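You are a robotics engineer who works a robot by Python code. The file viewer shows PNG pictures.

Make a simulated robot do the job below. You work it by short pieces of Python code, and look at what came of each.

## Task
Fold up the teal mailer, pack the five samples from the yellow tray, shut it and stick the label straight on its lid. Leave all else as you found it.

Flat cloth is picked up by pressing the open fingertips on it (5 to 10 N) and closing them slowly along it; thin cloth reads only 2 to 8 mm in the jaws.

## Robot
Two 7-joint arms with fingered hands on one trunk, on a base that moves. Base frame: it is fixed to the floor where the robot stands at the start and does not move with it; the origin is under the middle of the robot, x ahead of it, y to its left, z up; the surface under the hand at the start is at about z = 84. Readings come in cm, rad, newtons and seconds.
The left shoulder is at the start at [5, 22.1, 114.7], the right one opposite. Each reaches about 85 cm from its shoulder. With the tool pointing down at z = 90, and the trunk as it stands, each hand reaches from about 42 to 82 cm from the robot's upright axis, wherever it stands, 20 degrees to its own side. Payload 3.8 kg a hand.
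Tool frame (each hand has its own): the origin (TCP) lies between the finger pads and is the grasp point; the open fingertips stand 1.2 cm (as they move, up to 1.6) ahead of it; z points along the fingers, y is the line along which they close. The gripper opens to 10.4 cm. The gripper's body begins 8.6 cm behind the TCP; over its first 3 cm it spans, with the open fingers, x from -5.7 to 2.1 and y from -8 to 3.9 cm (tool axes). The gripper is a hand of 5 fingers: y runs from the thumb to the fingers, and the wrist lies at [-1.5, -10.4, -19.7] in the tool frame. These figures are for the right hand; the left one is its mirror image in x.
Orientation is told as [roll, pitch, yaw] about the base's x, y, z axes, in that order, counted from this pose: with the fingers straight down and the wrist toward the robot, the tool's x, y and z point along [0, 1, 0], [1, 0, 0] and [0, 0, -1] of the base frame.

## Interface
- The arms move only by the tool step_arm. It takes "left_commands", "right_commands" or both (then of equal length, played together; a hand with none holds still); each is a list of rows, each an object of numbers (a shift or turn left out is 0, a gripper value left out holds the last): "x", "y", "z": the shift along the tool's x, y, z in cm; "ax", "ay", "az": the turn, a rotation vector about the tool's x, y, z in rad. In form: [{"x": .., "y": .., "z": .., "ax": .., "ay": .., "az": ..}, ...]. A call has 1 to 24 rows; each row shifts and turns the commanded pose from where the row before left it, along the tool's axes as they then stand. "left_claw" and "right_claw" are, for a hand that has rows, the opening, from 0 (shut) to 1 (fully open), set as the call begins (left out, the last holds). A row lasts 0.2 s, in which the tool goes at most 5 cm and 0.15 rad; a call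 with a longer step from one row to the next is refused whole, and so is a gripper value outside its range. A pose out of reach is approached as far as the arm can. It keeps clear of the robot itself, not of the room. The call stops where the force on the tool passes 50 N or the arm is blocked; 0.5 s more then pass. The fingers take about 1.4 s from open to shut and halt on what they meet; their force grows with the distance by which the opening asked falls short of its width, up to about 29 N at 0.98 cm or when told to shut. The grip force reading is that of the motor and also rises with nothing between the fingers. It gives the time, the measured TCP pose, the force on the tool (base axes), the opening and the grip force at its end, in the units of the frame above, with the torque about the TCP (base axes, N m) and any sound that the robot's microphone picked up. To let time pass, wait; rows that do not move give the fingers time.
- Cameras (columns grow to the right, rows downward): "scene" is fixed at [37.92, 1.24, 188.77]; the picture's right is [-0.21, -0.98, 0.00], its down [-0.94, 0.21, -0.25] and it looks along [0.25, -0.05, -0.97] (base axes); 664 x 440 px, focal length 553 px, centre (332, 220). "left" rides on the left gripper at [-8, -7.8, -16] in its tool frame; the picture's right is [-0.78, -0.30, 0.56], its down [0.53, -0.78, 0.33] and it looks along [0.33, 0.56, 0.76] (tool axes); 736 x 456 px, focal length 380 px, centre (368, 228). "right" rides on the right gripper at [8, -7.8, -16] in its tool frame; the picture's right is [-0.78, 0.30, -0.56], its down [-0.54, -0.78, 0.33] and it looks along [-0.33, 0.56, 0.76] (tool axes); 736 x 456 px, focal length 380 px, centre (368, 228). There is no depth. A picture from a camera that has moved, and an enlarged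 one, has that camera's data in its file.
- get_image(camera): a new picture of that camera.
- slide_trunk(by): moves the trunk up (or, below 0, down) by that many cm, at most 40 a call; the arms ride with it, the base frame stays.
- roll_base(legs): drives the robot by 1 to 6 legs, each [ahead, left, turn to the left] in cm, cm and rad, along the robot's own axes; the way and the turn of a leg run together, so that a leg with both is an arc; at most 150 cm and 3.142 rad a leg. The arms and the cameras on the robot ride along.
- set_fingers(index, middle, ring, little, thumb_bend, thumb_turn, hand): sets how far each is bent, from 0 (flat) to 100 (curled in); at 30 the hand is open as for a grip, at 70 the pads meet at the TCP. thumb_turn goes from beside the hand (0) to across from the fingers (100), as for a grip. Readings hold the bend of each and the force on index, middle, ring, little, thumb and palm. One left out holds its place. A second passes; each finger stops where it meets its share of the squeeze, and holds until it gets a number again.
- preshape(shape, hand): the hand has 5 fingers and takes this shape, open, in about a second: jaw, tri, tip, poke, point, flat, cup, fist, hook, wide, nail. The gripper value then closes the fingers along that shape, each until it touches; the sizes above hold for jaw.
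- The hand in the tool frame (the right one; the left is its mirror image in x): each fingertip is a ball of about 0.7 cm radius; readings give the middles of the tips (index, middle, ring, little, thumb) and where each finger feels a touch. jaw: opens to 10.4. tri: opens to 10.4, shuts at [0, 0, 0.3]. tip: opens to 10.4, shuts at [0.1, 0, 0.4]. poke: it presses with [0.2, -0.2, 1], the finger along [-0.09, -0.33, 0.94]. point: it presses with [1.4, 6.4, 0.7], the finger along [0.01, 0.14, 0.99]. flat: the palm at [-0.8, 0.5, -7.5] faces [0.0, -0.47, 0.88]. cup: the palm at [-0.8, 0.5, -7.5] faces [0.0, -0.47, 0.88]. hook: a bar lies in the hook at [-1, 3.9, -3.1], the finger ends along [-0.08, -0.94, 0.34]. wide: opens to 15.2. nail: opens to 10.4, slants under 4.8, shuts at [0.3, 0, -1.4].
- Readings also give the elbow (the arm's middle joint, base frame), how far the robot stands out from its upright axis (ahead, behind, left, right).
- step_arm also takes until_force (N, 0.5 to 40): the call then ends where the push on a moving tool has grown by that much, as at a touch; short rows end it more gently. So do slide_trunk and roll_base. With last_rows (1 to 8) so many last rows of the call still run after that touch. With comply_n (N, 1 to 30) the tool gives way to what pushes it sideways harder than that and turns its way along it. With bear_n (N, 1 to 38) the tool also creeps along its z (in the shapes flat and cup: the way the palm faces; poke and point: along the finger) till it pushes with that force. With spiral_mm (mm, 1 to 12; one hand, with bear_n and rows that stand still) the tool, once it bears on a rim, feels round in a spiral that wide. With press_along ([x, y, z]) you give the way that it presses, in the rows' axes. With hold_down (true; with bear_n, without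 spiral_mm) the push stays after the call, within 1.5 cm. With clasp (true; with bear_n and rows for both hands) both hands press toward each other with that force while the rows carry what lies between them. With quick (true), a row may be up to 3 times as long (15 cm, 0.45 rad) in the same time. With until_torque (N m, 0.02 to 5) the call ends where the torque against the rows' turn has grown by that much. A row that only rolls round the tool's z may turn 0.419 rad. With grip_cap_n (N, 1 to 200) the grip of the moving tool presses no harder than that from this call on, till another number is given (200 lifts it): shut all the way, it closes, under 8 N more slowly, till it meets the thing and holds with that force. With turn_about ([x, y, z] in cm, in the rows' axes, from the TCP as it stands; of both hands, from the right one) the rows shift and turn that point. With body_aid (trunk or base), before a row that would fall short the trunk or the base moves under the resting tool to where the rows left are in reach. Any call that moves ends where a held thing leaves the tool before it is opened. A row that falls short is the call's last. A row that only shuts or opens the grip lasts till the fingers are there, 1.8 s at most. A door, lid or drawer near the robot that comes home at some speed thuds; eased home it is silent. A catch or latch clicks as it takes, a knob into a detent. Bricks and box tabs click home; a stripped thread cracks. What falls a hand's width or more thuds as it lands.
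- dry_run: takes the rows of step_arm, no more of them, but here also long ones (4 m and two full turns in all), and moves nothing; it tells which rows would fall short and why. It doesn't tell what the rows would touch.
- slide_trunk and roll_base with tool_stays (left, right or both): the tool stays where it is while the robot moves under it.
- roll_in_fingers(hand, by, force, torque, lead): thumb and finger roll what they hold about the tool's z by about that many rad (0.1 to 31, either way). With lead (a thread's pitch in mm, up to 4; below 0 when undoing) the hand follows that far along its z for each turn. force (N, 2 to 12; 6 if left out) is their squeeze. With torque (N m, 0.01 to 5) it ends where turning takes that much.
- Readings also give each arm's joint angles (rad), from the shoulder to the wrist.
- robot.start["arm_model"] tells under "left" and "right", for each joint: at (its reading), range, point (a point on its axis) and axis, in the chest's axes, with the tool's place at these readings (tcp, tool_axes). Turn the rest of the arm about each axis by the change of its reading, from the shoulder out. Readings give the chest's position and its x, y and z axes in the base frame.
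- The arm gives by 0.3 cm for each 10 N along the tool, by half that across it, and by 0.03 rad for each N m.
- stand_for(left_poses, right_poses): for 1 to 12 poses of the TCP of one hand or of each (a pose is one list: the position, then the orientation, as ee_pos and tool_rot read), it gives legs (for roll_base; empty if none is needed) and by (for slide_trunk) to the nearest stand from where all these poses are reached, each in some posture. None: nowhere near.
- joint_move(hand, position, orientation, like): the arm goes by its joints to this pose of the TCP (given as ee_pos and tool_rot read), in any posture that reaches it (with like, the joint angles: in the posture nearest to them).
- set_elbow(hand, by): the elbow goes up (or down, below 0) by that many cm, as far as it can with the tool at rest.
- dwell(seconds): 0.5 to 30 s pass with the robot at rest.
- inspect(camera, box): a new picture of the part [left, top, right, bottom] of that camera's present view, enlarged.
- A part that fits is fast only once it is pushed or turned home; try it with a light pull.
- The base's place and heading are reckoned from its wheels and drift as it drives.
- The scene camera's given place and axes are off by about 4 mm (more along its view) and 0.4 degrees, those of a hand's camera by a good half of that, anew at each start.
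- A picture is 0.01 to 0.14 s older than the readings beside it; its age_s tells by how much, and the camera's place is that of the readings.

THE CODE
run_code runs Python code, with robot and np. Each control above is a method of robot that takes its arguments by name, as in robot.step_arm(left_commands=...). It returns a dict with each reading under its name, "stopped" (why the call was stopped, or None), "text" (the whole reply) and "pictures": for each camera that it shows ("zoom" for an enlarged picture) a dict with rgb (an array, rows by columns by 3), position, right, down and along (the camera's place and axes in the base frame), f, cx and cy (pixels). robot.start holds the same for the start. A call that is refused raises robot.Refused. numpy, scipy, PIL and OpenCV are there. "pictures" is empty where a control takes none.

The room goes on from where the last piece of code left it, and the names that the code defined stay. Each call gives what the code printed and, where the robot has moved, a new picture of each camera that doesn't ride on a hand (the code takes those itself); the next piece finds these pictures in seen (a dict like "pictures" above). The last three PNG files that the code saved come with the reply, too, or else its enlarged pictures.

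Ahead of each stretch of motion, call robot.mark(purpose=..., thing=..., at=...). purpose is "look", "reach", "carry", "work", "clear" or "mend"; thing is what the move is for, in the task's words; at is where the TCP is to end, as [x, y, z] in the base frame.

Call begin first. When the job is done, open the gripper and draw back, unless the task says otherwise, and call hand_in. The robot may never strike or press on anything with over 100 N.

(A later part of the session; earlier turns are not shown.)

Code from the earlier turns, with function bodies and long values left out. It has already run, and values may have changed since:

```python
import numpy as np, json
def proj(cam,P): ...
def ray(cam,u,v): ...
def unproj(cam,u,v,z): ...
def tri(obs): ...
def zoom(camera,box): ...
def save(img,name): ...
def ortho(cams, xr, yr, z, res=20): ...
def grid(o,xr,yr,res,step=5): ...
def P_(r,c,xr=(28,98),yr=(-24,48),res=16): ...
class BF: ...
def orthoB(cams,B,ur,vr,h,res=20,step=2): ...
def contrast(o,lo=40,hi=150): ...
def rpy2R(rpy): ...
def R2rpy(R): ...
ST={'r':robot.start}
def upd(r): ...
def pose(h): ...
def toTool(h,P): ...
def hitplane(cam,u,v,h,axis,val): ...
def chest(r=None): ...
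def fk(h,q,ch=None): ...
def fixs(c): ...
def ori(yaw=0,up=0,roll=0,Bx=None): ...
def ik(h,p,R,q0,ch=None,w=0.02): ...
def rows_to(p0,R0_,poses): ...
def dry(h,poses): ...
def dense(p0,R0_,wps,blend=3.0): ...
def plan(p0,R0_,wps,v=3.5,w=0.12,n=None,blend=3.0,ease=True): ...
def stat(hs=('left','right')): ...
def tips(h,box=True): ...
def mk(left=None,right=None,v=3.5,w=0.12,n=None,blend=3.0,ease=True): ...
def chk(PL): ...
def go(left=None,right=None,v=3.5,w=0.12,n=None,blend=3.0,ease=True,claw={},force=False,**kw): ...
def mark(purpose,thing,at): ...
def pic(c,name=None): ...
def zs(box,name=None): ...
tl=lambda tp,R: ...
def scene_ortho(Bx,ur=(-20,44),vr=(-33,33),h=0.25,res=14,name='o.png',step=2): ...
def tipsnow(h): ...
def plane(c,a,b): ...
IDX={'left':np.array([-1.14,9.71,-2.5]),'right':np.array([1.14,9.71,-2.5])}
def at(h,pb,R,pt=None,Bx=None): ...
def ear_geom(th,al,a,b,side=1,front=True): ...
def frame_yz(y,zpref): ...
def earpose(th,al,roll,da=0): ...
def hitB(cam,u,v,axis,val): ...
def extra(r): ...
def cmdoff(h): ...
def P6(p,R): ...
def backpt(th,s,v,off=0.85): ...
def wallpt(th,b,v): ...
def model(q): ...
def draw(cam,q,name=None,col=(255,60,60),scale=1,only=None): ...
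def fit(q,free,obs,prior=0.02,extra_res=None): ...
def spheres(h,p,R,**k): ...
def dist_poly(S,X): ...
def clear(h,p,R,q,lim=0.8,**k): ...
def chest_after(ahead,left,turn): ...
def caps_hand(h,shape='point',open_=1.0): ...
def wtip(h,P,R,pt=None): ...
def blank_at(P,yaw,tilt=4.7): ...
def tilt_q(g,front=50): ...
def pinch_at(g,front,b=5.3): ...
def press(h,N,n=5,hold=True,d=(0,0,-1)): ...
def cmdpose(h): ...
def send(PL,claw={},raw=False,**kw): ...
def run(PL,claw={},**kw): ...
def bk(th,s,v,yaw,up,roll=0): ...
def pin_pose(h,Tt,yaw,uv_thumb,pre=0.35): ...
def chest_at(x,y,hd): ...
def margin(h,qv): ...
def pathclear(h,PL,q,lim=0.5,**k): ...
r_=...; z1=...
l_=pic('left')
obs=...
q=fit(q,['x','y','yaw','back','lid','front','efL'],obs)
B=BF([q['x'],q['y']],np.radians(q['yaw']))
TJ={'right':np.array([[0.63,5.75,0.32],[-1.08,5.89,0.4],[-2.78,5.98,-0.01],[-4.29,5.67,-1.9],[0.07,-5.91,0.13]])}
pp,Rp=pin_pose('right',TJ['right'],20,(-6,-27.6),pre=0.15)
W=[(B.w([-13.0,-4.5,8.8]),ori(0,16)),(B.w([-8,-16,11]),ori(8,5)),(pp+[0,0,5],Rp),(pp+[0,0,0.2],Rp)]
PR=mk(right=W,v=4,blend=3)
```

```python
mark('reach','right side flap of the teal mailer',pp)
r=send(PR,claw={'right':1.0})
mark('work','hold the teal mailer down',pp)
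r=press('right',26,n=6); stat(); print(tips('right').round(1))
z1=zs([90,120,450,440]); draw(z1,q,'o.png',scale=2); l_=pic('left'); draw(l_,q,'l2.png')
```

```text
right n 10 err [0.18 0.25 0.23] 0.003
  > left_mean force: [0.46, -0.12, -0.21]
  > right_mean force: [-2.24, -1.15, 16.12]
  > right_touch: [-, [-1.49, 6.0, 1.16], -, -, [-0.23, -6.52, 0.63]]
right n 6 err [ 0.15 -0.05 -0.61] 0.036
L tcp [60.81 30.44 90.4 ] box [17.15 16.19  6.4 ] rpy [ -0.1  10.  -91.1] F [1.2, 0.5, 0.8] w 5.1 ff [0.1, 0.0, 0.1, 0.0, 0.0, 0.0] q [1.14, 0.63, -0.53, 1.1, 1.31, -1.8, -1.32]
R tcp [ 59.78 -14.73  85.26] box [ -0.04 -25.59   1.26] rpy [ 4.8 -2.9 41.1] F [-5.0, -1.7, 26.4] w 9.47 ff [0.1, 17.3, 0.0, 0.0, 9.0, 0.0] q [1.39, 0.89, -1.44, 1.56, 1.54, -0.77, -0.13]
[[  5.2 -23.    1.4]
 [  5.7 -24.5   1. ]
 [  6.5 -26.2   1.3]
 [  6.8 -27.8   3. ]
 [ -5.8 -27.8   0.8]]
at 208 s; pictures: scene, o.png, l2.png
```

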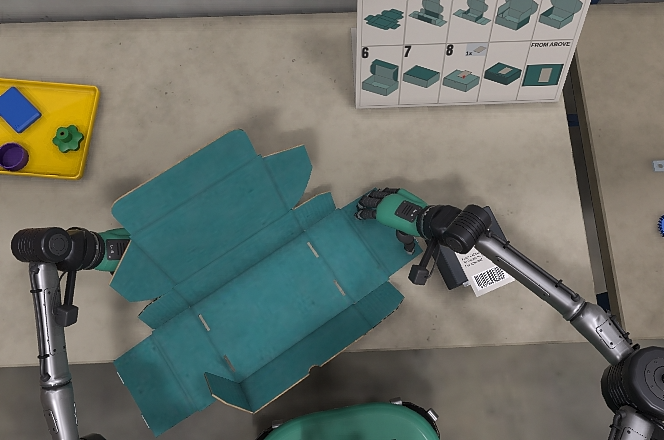

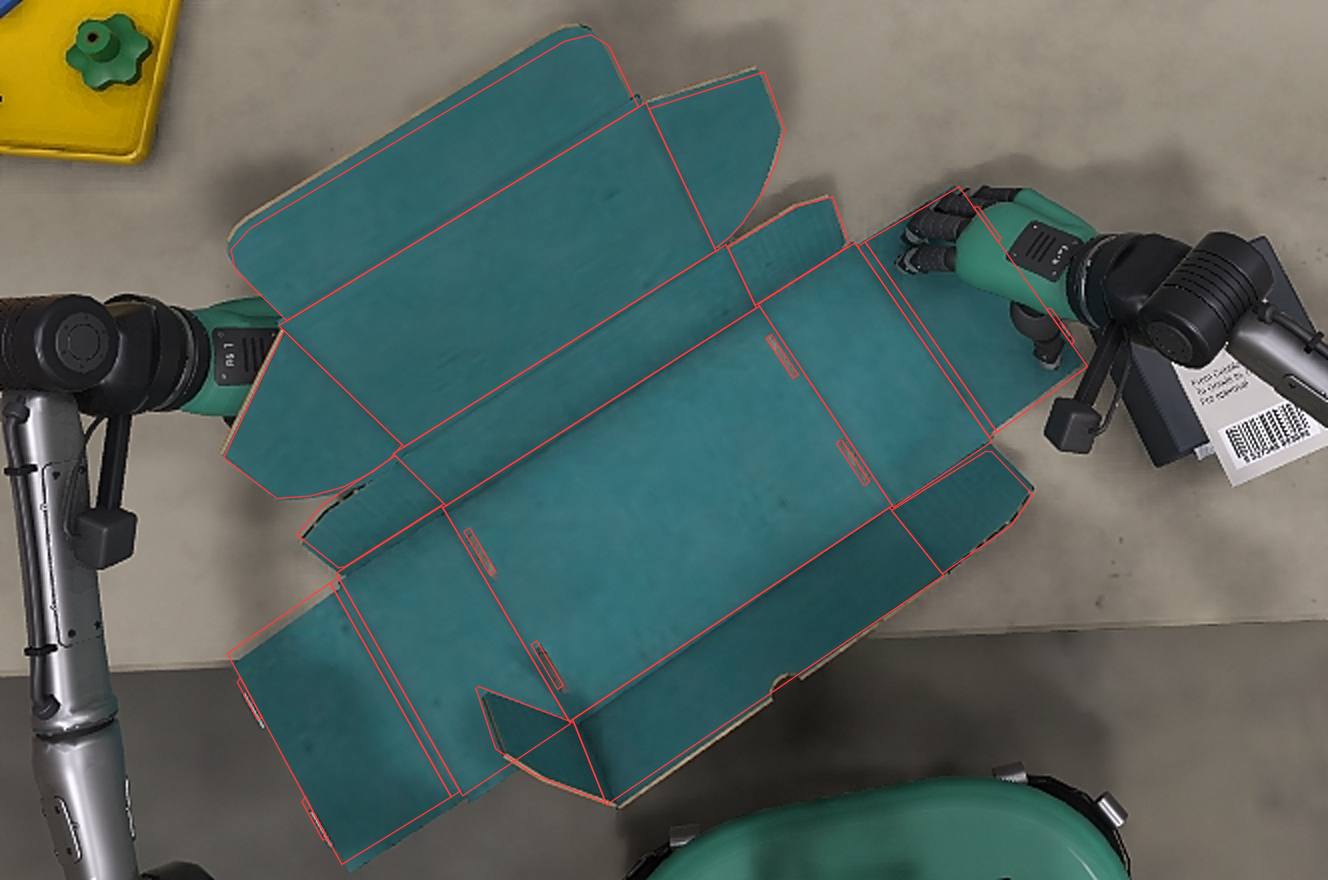

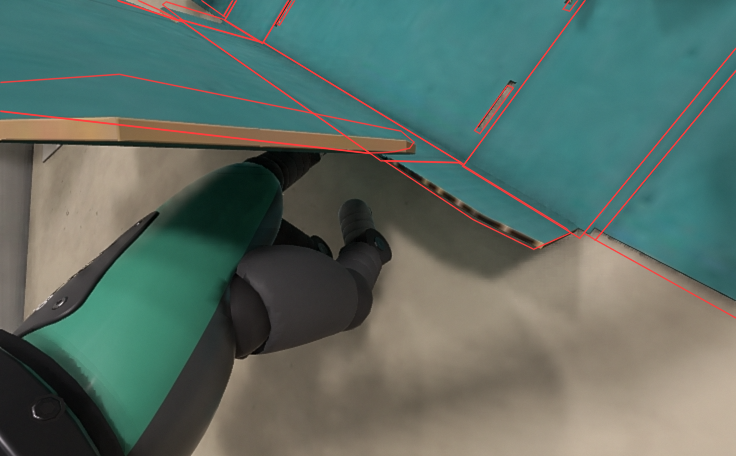

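```python
print(ST['r']['left_fingertips'],ST['r']['left_bend'])
obs=[(z1,'inL',1,174.5,435),(z1,'inL',2,116.5,332),(z1,'inR',2,479,93),(z1,'dR',5,391,64.5),(z1,'dR',6,378,34),(z1,'lid',2,319.5,48),(z1,'front',1,308.5,402.5),(z1,'ebR',3,415,98.5),(z1,'efR',3,516.5,244.5),(z1,'efL',3,251.5,378)]
q=fit(q,['x','y','yaw','back','lid','front'],obs); B=BF([q['x'],q['y']],np.radians(q['yaw']))
KF=[(73,7.6,-115,-10),(90,8.3,-112,-10),(105,9.2,-108,-10),(120,10,-104,-12),(131,10.3,-101,-14),(141,10.3,-99,-16)]
W=[bk(th,s,6.8,yw,up) for th,s,yw,up in KF]
for (th,*_),(p_,R_) in zip(KF,W): print(th,clear('left',p_,R_,dict(q,back=th,lid=0),0.5))
PL=mk(left=W,v=1.5,blend=2); print(len(PL['left']),chk(PL))
mark('work','back wall of the teal mailer',W[-1][0])
r=run(PL); stat(); print(tips('left').round(1))
z1=zs([90,120,450,440]); draw(z1,dict(q,back=141),'o.png',scale=2); l_=pic('left'); draw(l_,dict(q,back=141),'l2.png'); r_=pic('right'); draw(r_,dict(q,back=141),'r2.png')
```

```text
[[-1.27, 9.55, -2.43], [1.0, -0.67, -5.66], [2.44, -1.01, -6.11], [3.84, -0.97, -6.62], [-1.8, 3.08, -2.66]] [0.0, 100.0, 99.0, 99.0, 99.0, 87.0]
{'x': 50.5, 'y': 9.01, 'yaw': 22.01, 'back': 69.89, 'lid': -1.24, 'front': 43.12} res cm [0.11 0.1  0.17 0.08 0.06 0.09 0.18 0.11 0.21 0.14]
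73 {'index-back': -0.7, 'index-lid': -0.6, 'index-dL': 0.2}
90 {'index-back': -0.5, 'index-lid': -0.7}
105 {'index-lid': -0.6}
120 {'index-lid': -0.5}
131 {'index-lid': -0.4}
141 {'index-lid': -0.3}
12 True
  > left_touch: [[-0.8, 9.72, -1.58], -, -, -, -]
  > right_touch: [-, [-1.6, 6.6, 0.97], -, -, [-0.25, -6.44, 0.69]]
left n 12 err [-0.02 -0.17  0.39] 0.018
L tcp [47.2  25.05 92.11] box [ 2.95 16.11  8.11] rpy [  0.1  15.1 -76.6] F [1.0, 0.2, 3.7] w 4.7 ff [3.7, 0.0, 0.0, 0.0, 0.0, 0.0] q [0.72, 0.87, -0.36, 1.94, 1.36, -1.75, -0.63]
R tcp [ 59.68 -14.76  85.26] box [ -0.39 -25.48   1.26] rpy [ 4.8 -2.2 41. ] F [-3.9, -2.5, 25.5] w 9.53 ff [0.1, 13.6, 0.1, 0.0, 11.3, 0.0] q [1.4, 0.88, -1.44, 1.56, 1.54, -0.78, -0.13]
[[ 1.2  7.1  7.6]
 [ 3.8 15.1 13.8]
 [ 5.3 15.1 14.3]
 [ 6.6 14.8 14.8]
 [ 0.6 12.8  9.9]]
at 213 s; pictures: scene, o.png, l2.png, r2.png
```

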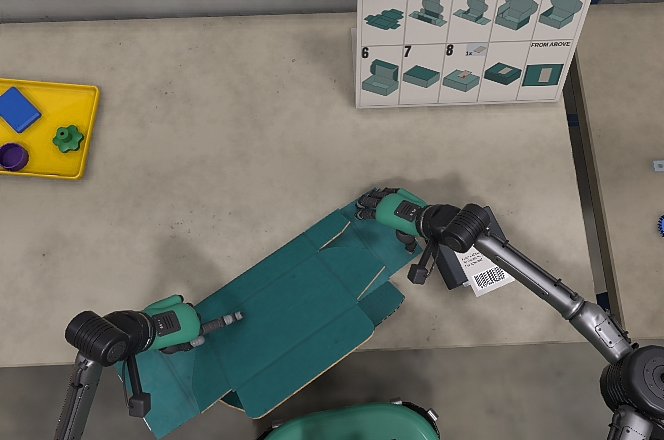

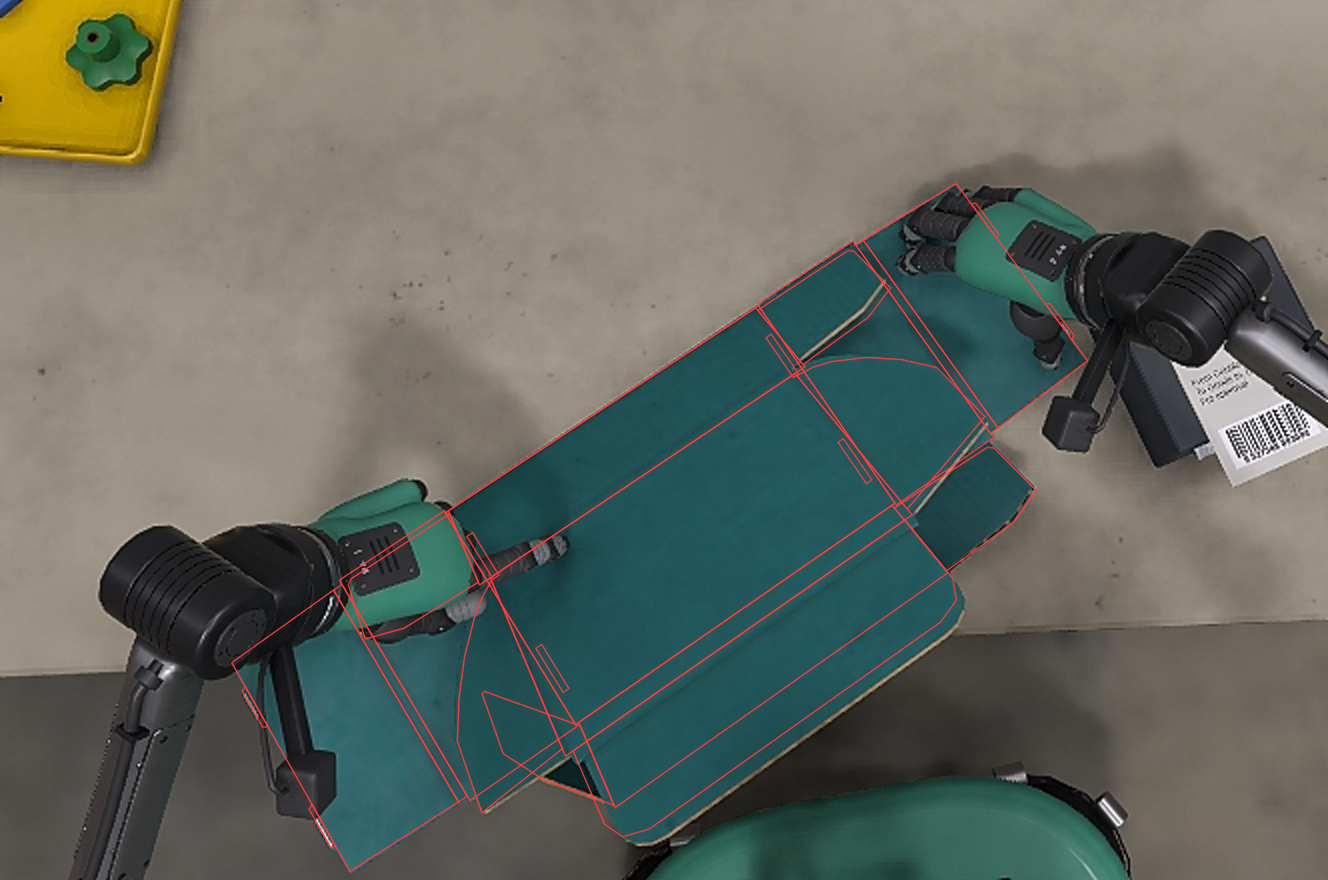

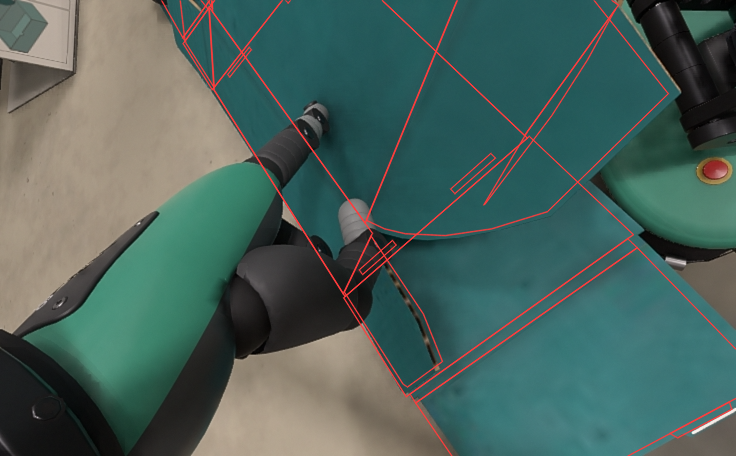

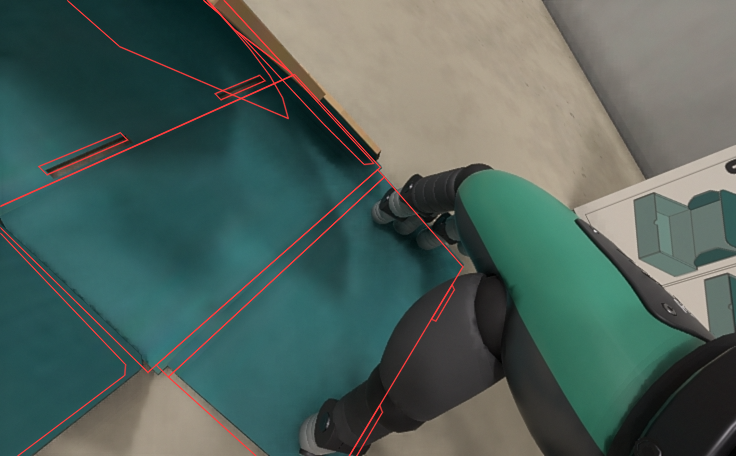

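```python
KF=[(143,8.6,-98,-17),(150,7.4,-97,-19),(158,7.1,-96,-20),(165,7.1,-96,-20)]
W=[bk(th,s,6.8,yw,up) for th,s,yw,up in KF]
for (th,*_),(p_,R_) in zip(KF,W): print(th,clear('left',p_,R_,dict(q,back=th-5,lid=0),0.5))
PL=mk(left=W,v=0.7,blend=1); print(len(PL['left']))
r=run(PL,until_force=6); stat(); print(tips('left').round(1))
z1=zs([90,120,450,440]); qq=dict(q,back=156,lid=-3); draw(z1,qq,'o.png',scale=2); l_=pic('left'); draw(l_,qq,'l2.png'); r_=pic('right'); draw(r_,qq,'r2.png')
```

```text
143 {'index-back': 0.2, 'index-lid': -0.7}
150 {'index-back': -0.9, 'index-lid': -0.7}
158 {'index-back': -0.8, 'index-lid': -0.5}
165 {'index-back': -0.7, 'index-lid': -0.4}
8
  > left_touch: [[-1.18, 9.9, -1.88], -, -, -, -]
  > right_touch: [-, [-1.54, 6.18, 1.07], -, -, [-0.44, -6.6, 0.53]]
  > stopped in row 5 (left hand): the force on the tool changed by as much as was asked; the commanded pose now lies on the row's line, as far along as the tool got
STOPPED stopped in row 5 (left hand): the force on the tool changed by as much as was asked; the commanded pose now lies on the row's line, as far along as the tool got
left n 8 err [0.83 0.33 2.79] 0.06
L tcp [48.34 25.72 90.7 ] box [ 4.26 16.3   6.7 ] rpy [ -0.1  16.7 -75.2] F [0.0, 0.5, 6.4] w 4.84 ff [6.3, 0.1, 0.0, 0.0, 0.1, 0.1] q [0.73, 0.86, -0.39, 1.9, 1.31, -1.74, -0.64]
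R tcp [ 59.96 -14.43  85.21] box [-1.000e-02 -2.528e+01  1.210e+00] rpy [ 4.6 -2.7 41.7] F [1.4, 0.5, 24.3] w 9.37 ff [0.0, 15.0, 0.1, 0.0, 9.6, 0.1] q [1.39, 0.88, -1.44, 1.56, 1.55, -0.78, -0.15]
[[ 2.3  7.   6. ]
 [ 5.1 15.2 12.3]
 [ 6.6 15.2 12.8]
 [ 8.  14.9 13.3]
 [ 2.  12.8  8.4]]
at 218 s; pictures: scene, o.png, l2.png, r2.png
```

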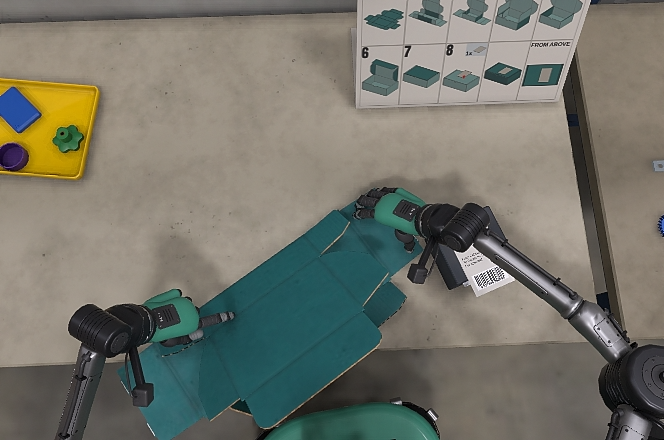

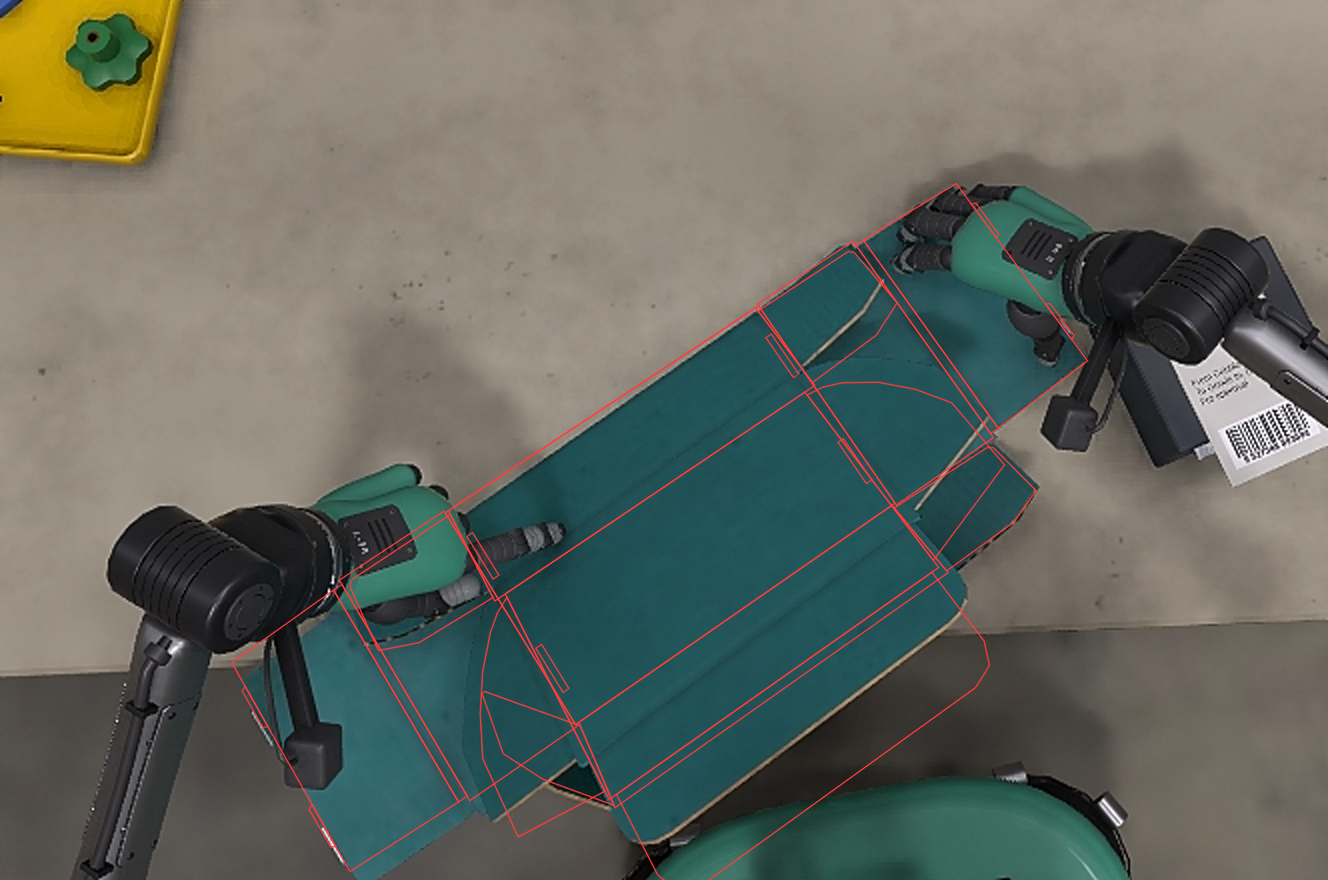

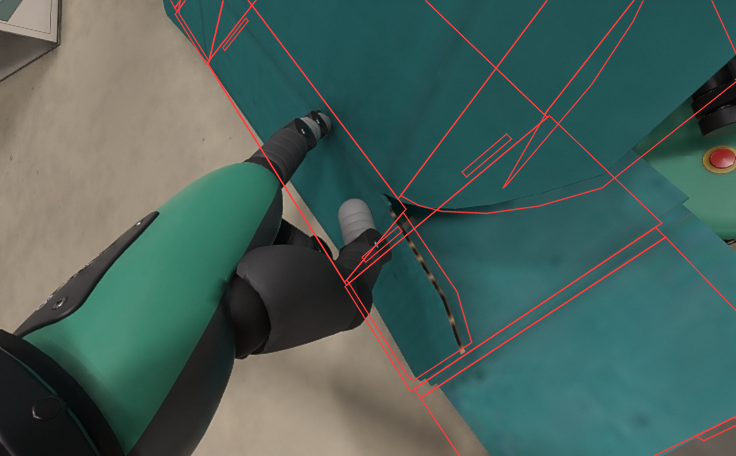

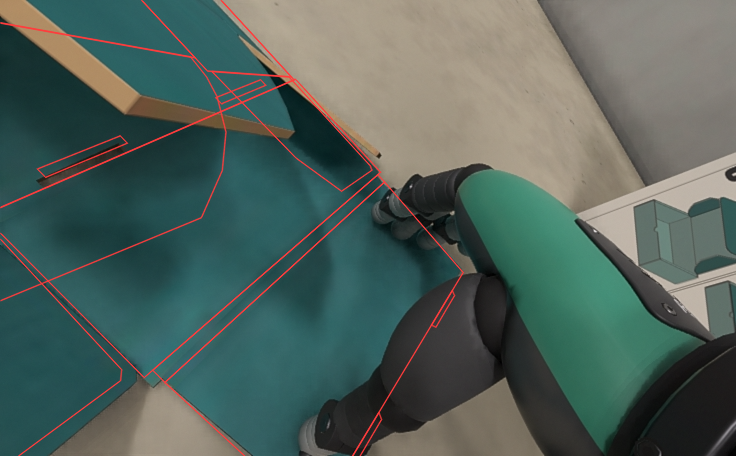

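```python
obs=[(z1,'front',1,306,404),(z1,'efR',3,518.5,244.5),(z1,'ebR',3,441,141.5),(z1,'lid',2,459.5,254.5),(z1,'dR',6,493.5,210),(z1,'sL',1,235.5,407),(l_,'ebL',3,462,352),(l_,'sL',1,690,200),(r_,'ebR',3,379,156),(r_,'dR',5,291,135),(r_,'dR',6,130,108),(z1,'dL',6,247,411)]
q2=fit(dict(q,back=140,lid=3,yaw=24),['x','y','yaw','back','lid','front','dL'],obs)
draw(z1,q2,'o.png',scale=2); draw(l_,q2,'l2.png'); draw(r_,q2,'r2.png')
```

```text
{'x': 49.9, 'y': 8.84, 'yaw': 23.51, 'back': 134.07, 'lid': 10.8, 'front': 50.39, 'dL': 26.53} res cm [0.48 0.51 0.21 0.73 0.1  0.74 0.16 0.57 0.32 0.56 0.44 0.1 ]
at 218 s; pictures: o.png, l2.png, r2.png
```

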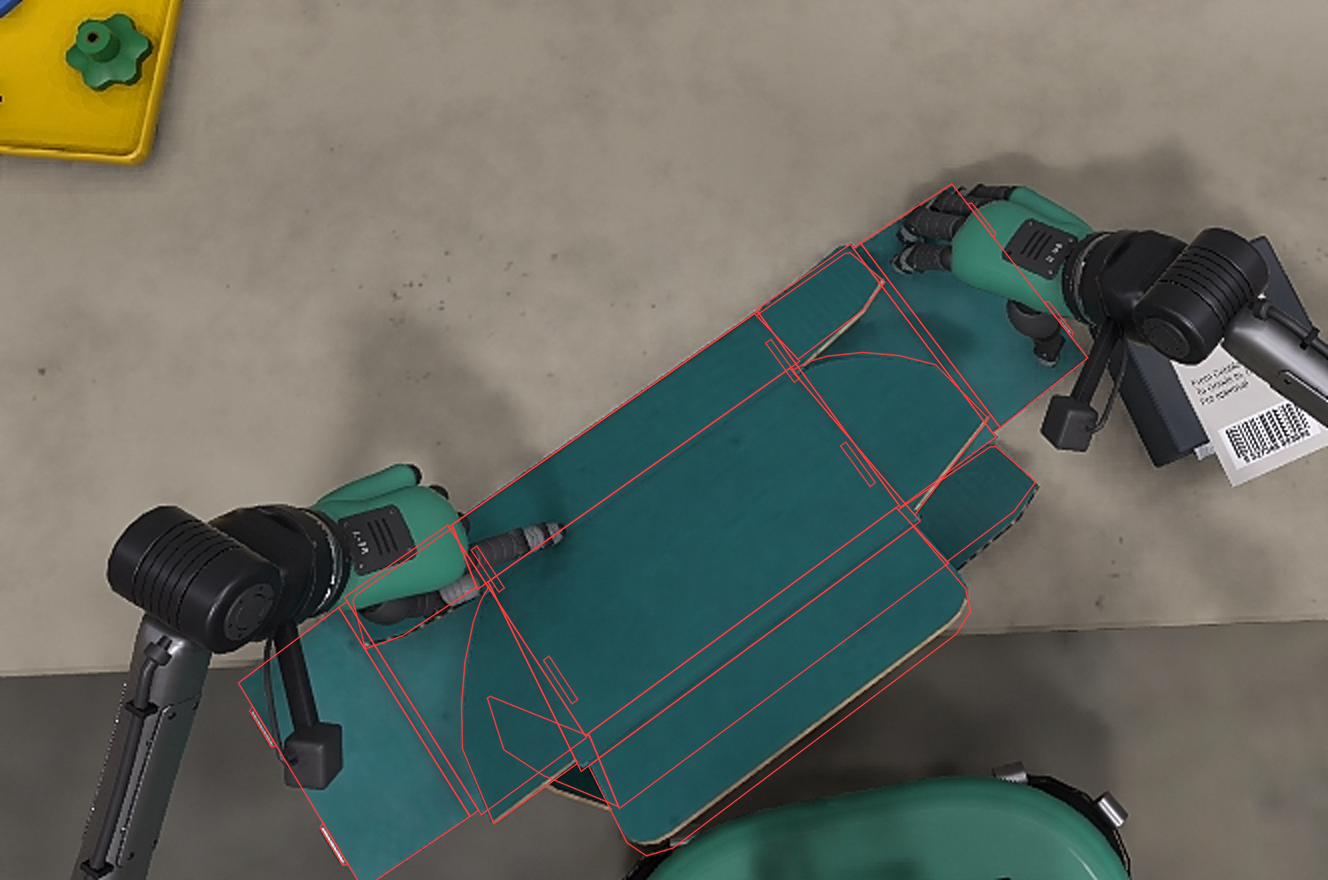

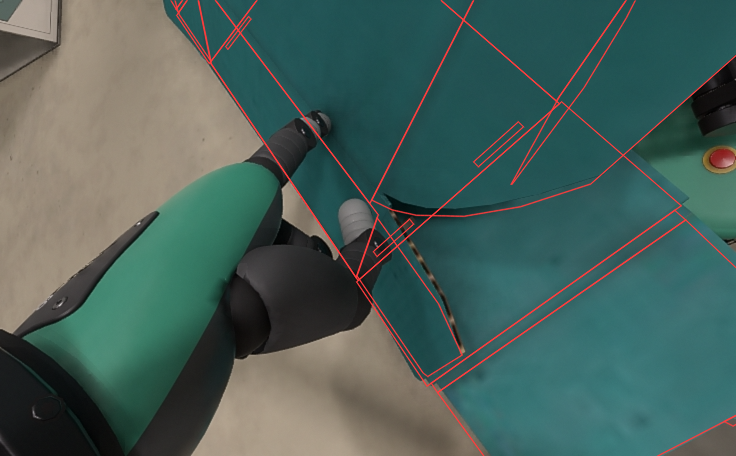

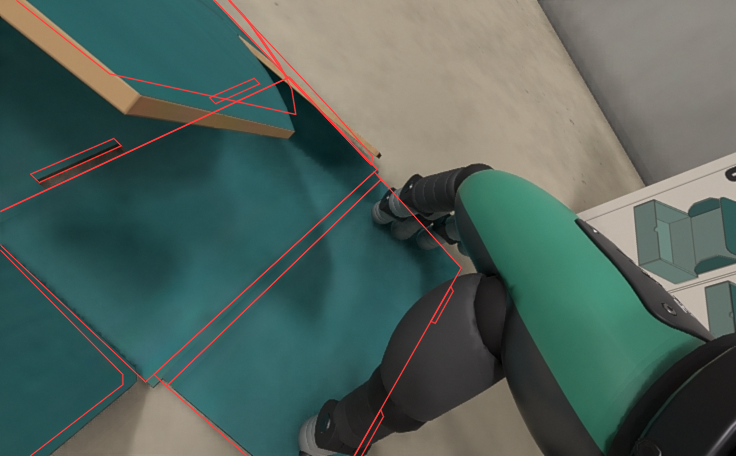

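```python
q.update(x=49.95,y=8.85,yaw=23.7); B=BF([q['x'],q['y']],np.radians(q['yaw']))
print(tips('left')[0].round(2), B.b(pose('left')[0]+pose('left')[1]@IDX['left']).round(2))
KF=[(152,7.8,-99,-18),(159,7.8,-99,-19),(166,7.8,-99,-20)]
W=[bk(th,s,7.0,yw,up) for th,s,yw,up in KF]
PL=mk(left=W,v=0.6,blend=1); print(len(PL['left']))
r=run(PL,until_force=7); stat(); print(tips('left').round(1))
z1=zs([90,120,450,440]); qq=dict(q,back=156,lid=-3); draw(z1,qq,'o.png',scale=2); l_=pic('left'); draw(l_,qq,'l2.png'); r_=pic('right'); draw(r_,qq,'r2.png')
```

```text
[3.11 6.85 6.05] [3.23 6.64 6.2 ]
7
  > left_touch: [[-2.15, 10.56, -2.95], -, -, -, -]
  > right_touch: [-, [-1.58, 6.14, 1.15], -, -, [-0.57, -6.6, 0.62]]
  > stopped in row 5 (left hand): the force on the tool changed by as much as was asked; the commanded pose now lies on the row's line, as far along as the tool got
STOPPED stopped in row 5 (left hand): the force on the tool changed by as much as was asked; the commanded pose now lies on the row's line, as far along as the tool got
left n 7 err [1.3  0.56 1.84] 0.062
L tcp [47.53 25.69 89.81] box [ 4.55 16.39  5.81] rpy [  0.4  16.6 -74.3] F [3.9, 4.3, 2.1] w 5.72 ff [4.3, 0.0, 0.0, 0.0, 0.0, 0.1] q [0.68, 0.89, -0.37, 1.94, 1.31, -1.71, -0.62]
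R tcp [ 59.63 -14.57  85.25] box [ -0.55 -25.34   1.25] rpy [ 4.6 -2.6 42.1] F [-2.1, -1.5, 25.8] w 9.22 ff [0.1, 14.8, 0.0, 0.0, 11.5, 0.0] q [1.39, 0.88, -1.43, 1.56, 1.55, -0.78, -0.16]
[[ 1.2  5.9  6.1]
 [ 5.4 15.3 11.4]
 [ 6.8 15.3 12. ]
 [ 8.2 14.9 12.5]
 [ 2.2 13.   7.5]]
at 223 s; pictures: scene, o.png, l2.png, r2.png
```

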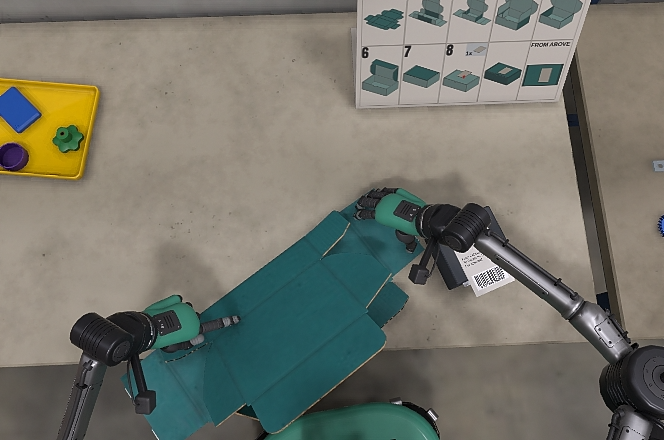

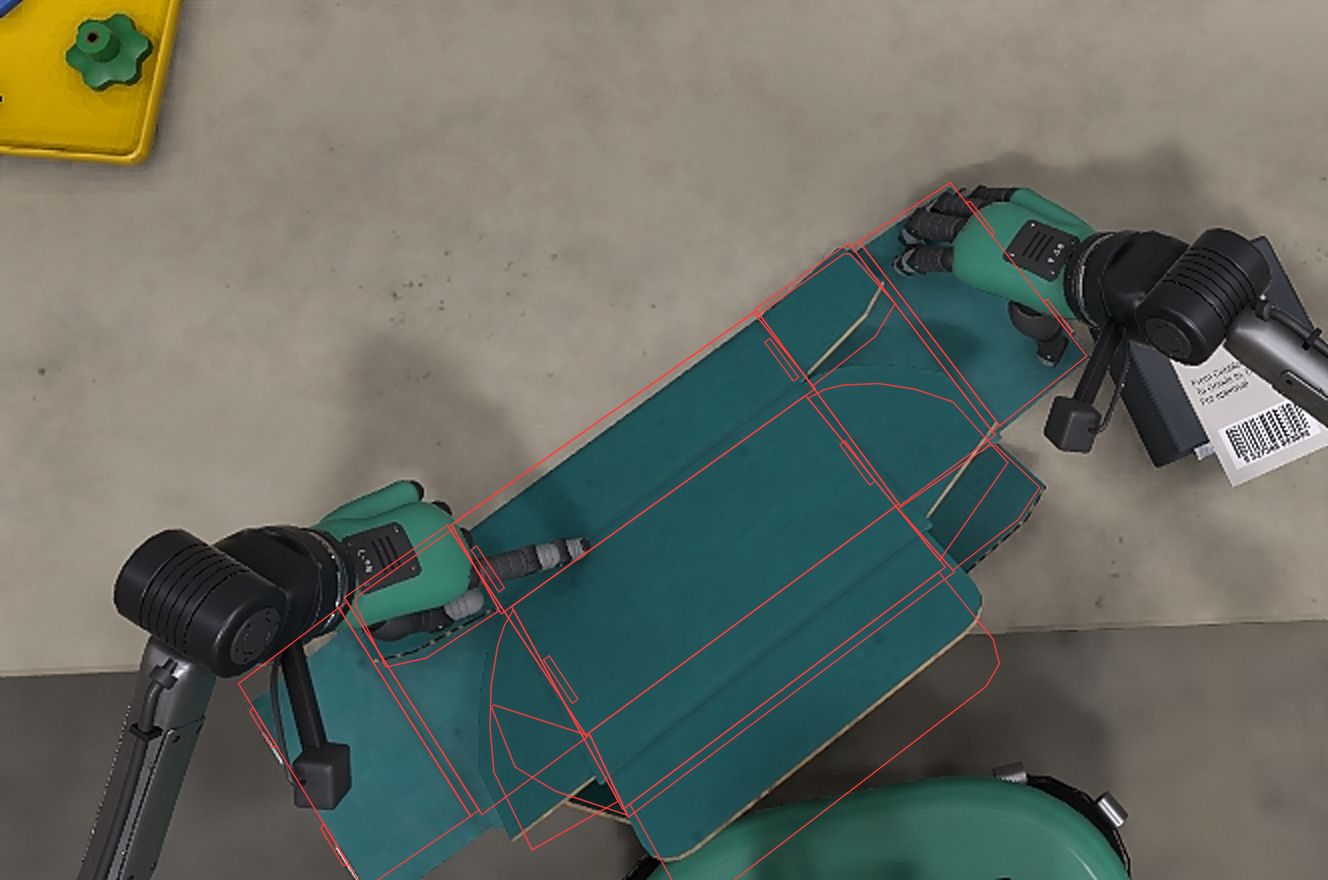

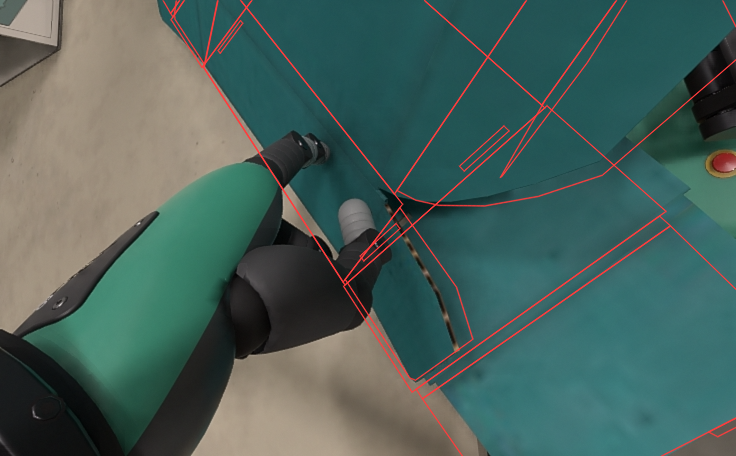

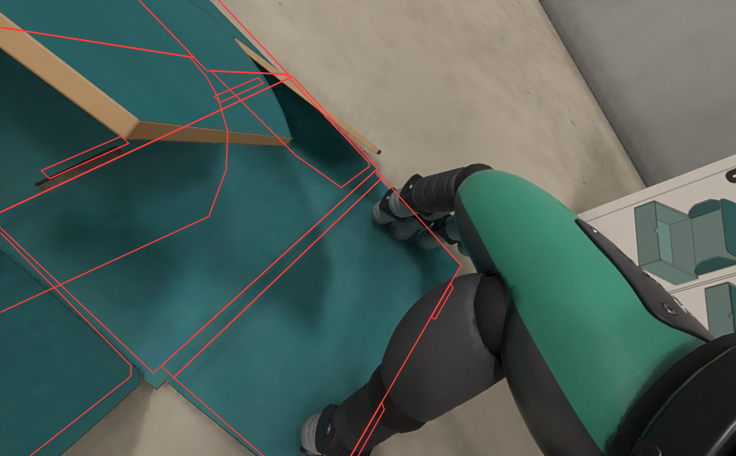

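```python
r=upd(robot.set_fingers(index=14,hand='left')); extra(r); stat(); print(r['left_bend'],r['left_fingertips'][0]); print(tips('left').round(1))
z1=zs([90,120,450,440]); qq=dict(q,back=150,lid=-1,yaw=25.8,x=49.5,y=8.6); draw(z1,qq,'o.png',scale=2); l_=pic('left'); draw(l_,qq,'l2.png'); r_=pic('right'); draw(r_,qq,'r2.png')
```

```text
> left_mean force: [1.56, -0.43, 2.64]
  > left_touch: [[-0.86, 9.93, -1.97], -, -, -, -]
  > right_mean force: [-2.42, -1.32, 27.08]
  > right_touch: [-, [-1.54, 6.14, 1.13], -, -, [-0.55, -6.59, 0.71]]
L tcp [47.43 25.5  90.02] box [ 4.38 16.26  6.02] rpy [  0.4  16.4 -74.5] F [3.4, 0.1, 2.5] w 5.07 ff [3.4, 0.0, 0.0, 0.1, 0.1, 0.0] q [0.68, 0.88, -0.38, 1.94, 1.31, -1.71, -0.63]
R tcp [ 59.77 -14.56  85.28] box [ -0.42 -25.38   1.28] rpy [ 4.8 -2.4 42.3] F [-2.4, -0.9, 26.7] w 9.16 ff [0.0, 13.4, 0.1, 0.0, 13.6, 0.0] q [1.39, 0.88, -1.43, 1.56, 1.56, -0.79, -0.16]
[0.0, 100.0, 99.0, 99.0, 99.0, 87.0] [-0.47, 9.53, -2.31]
[[ 2.5  6.6  5.5]
 [ 5.2 15.2 11.6]
 [ 6.6 15.2 12.2]
 [ 8.  14.8 12.7]
 [ 2.1 12.9  7.7]]
at 227 s; pictures: scene, o.png, l2.png, r2.png
```

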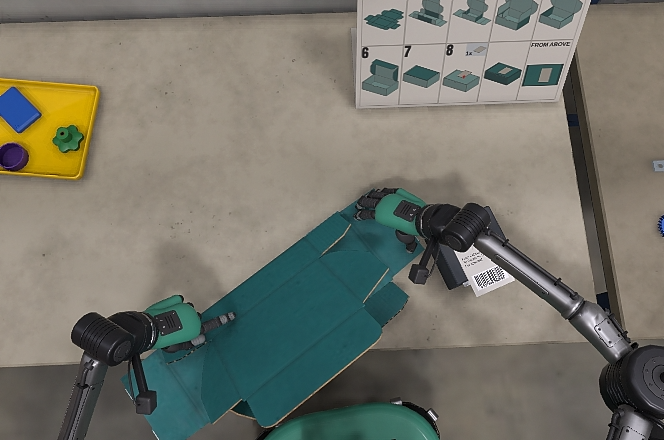

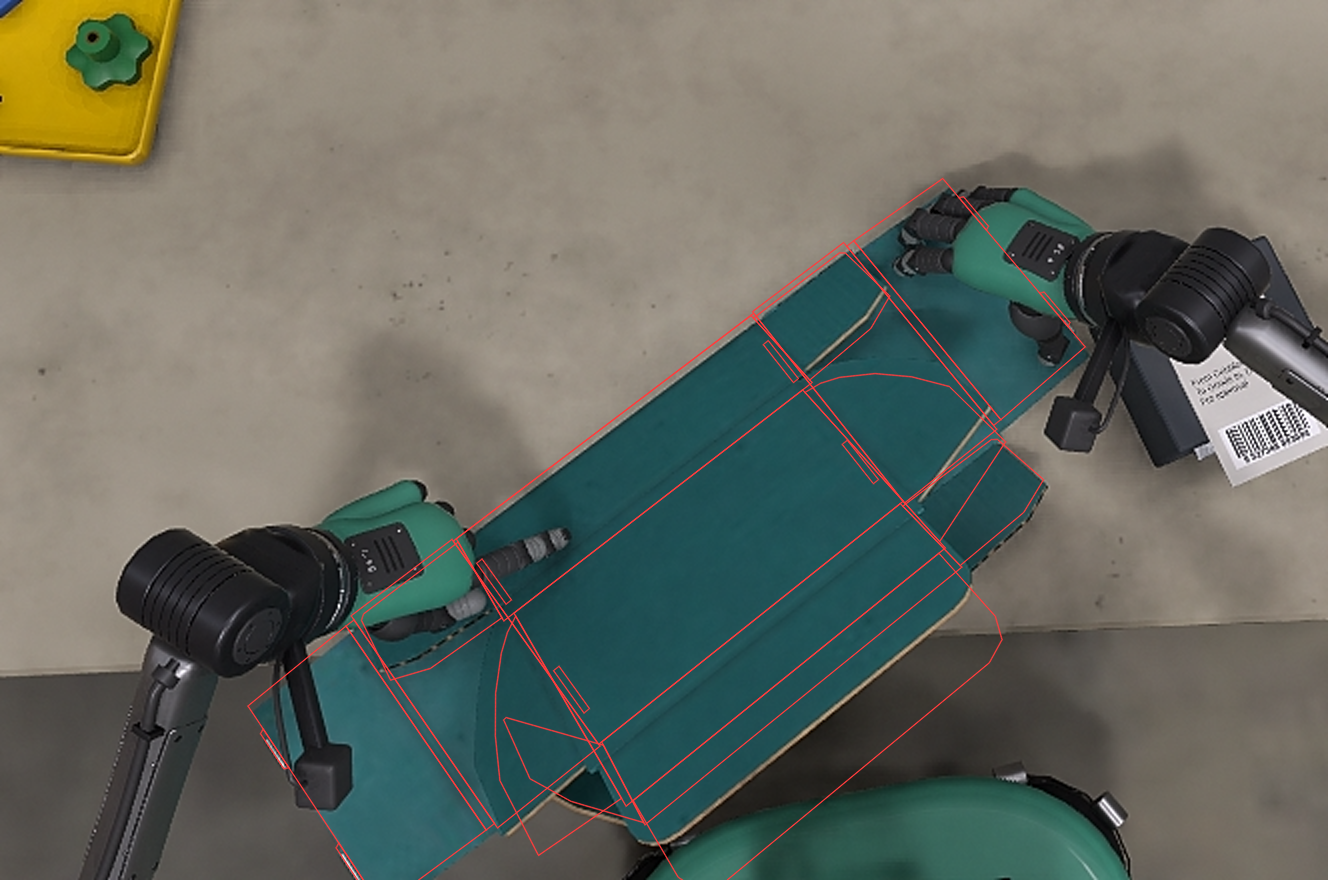

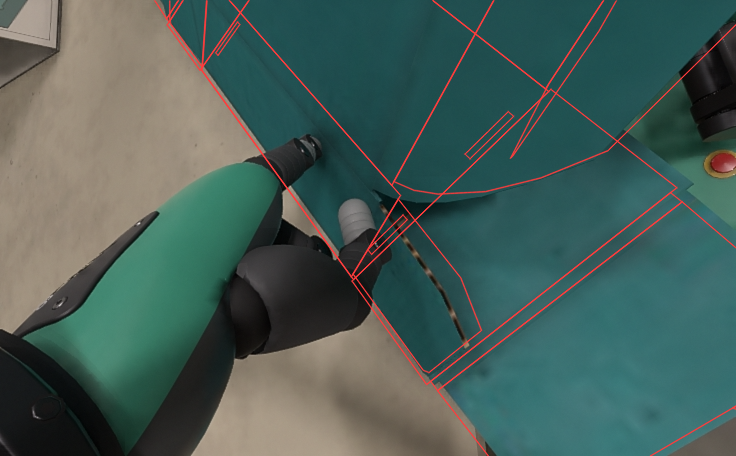

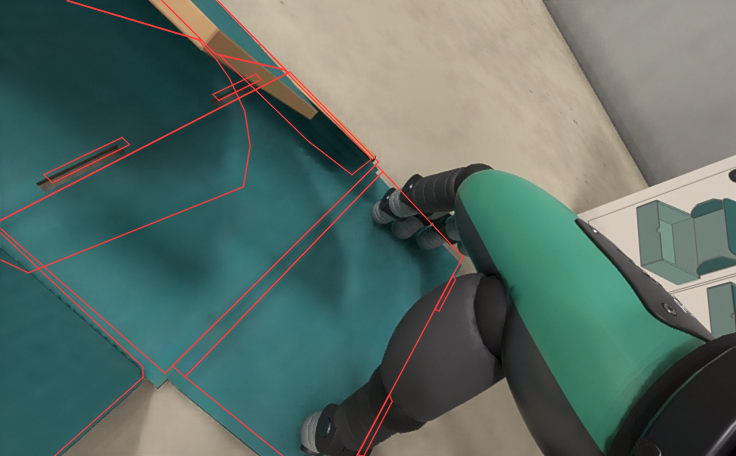

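```python
q.update(x=49.35,y=8.4,yaw=25.4); B=BF([q['x'],q['y']],np.radians(q['yaw'])); stat(['left'])
TIPC={'left':np.array([-0.3,0,0.35]),'right':np.array([0.3,0,0.35])}
Rc=ori(-98,-6); pc=B.w(backpt(141,7.5,7.0,off=0.95))-Rc@TIPC['left']; print(B.b(pc))
pm=(pose('left')[0]+pc)/2+[0,0,0.9]
PL=mk(left=[(pm,ori(-99,-12)),(pc,Rc)],v=1.4,blend=3); print(len(PL['left']))
mark('mend','back wall of the teal mailer',pc)
r=run(PL,claw={'left':0.0}); stat(); print(r['left_bend'],tips('left').round(1))
z1=zs([90,120,450,440]); qq=dict(q,back=141,lid=2); draw(z1,qq,'o.png',scale=2); l_=pic('left'); draw(l_,qq,'l2.png'); r_=pic('right'); draw(r_,qq,'r2.png')
```

```text
L tcp [47.43 25.5  90.02] box [ 5.6  16.27  6.02] rpy [  0.4  16.4 -74.5] F [3.4, 0.1, 2.5] w 5.07 ff [3.4, 0.0, 0.0, 0.1, 0.1, 0.0] q [0.68, 0.88, -0.38, 1.94, 1.31, -1.71, -0.63]
[3.46124844 6.92201915 6.00627426]
8
  > left_touch: [[-1.59, 6.74, 0.56], -, -, -, -]
  > right_touch: [-, [-1.65, 6.24, 1.1], -, -, [-0.69, -6.51, 0.54]]
left n 8 err [0.3  0.2  0.16] 0.008
L tcp [49.81 16.34 90.17] box [3.82 6.98 6.17] rpy [ -0.1   5.9 -72.2] F [4.0, 5.1, 5.8] w 9.59 ff [8.5, 0.0, 0.0, 0.1, 0.1, 0.0] q [0.73, 0.7, -0.44, 1.91, 1.25, -1.6, -0.51]
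R tcp [ 59.72 -14.51  85.29] box [ -0.46 -25.14   1.29] rpy [ 4.5 -2.6 42.4] F [-3.3, -1.9, 26.3] w 9.2 ff [0.0, 14.9, 0.1, 0.1, 12.0, 0.0] q [1.39, 0.88, -1.43, 1.56, 1.56, -0.78, -0.16]
[30.0, 100.0, 100.0, 100.0, 98.0, 87.0] [[ 2.   1.1  5.6]
 [ 4.8  6.9 11.9]
 [ 6.3  7.  12.5]
 [ 7.6  6.7 12.9]
 [ 1.6  4.   8.4]]
at 230 s; pictures: scene, o.png, l2.png, r2.png
```

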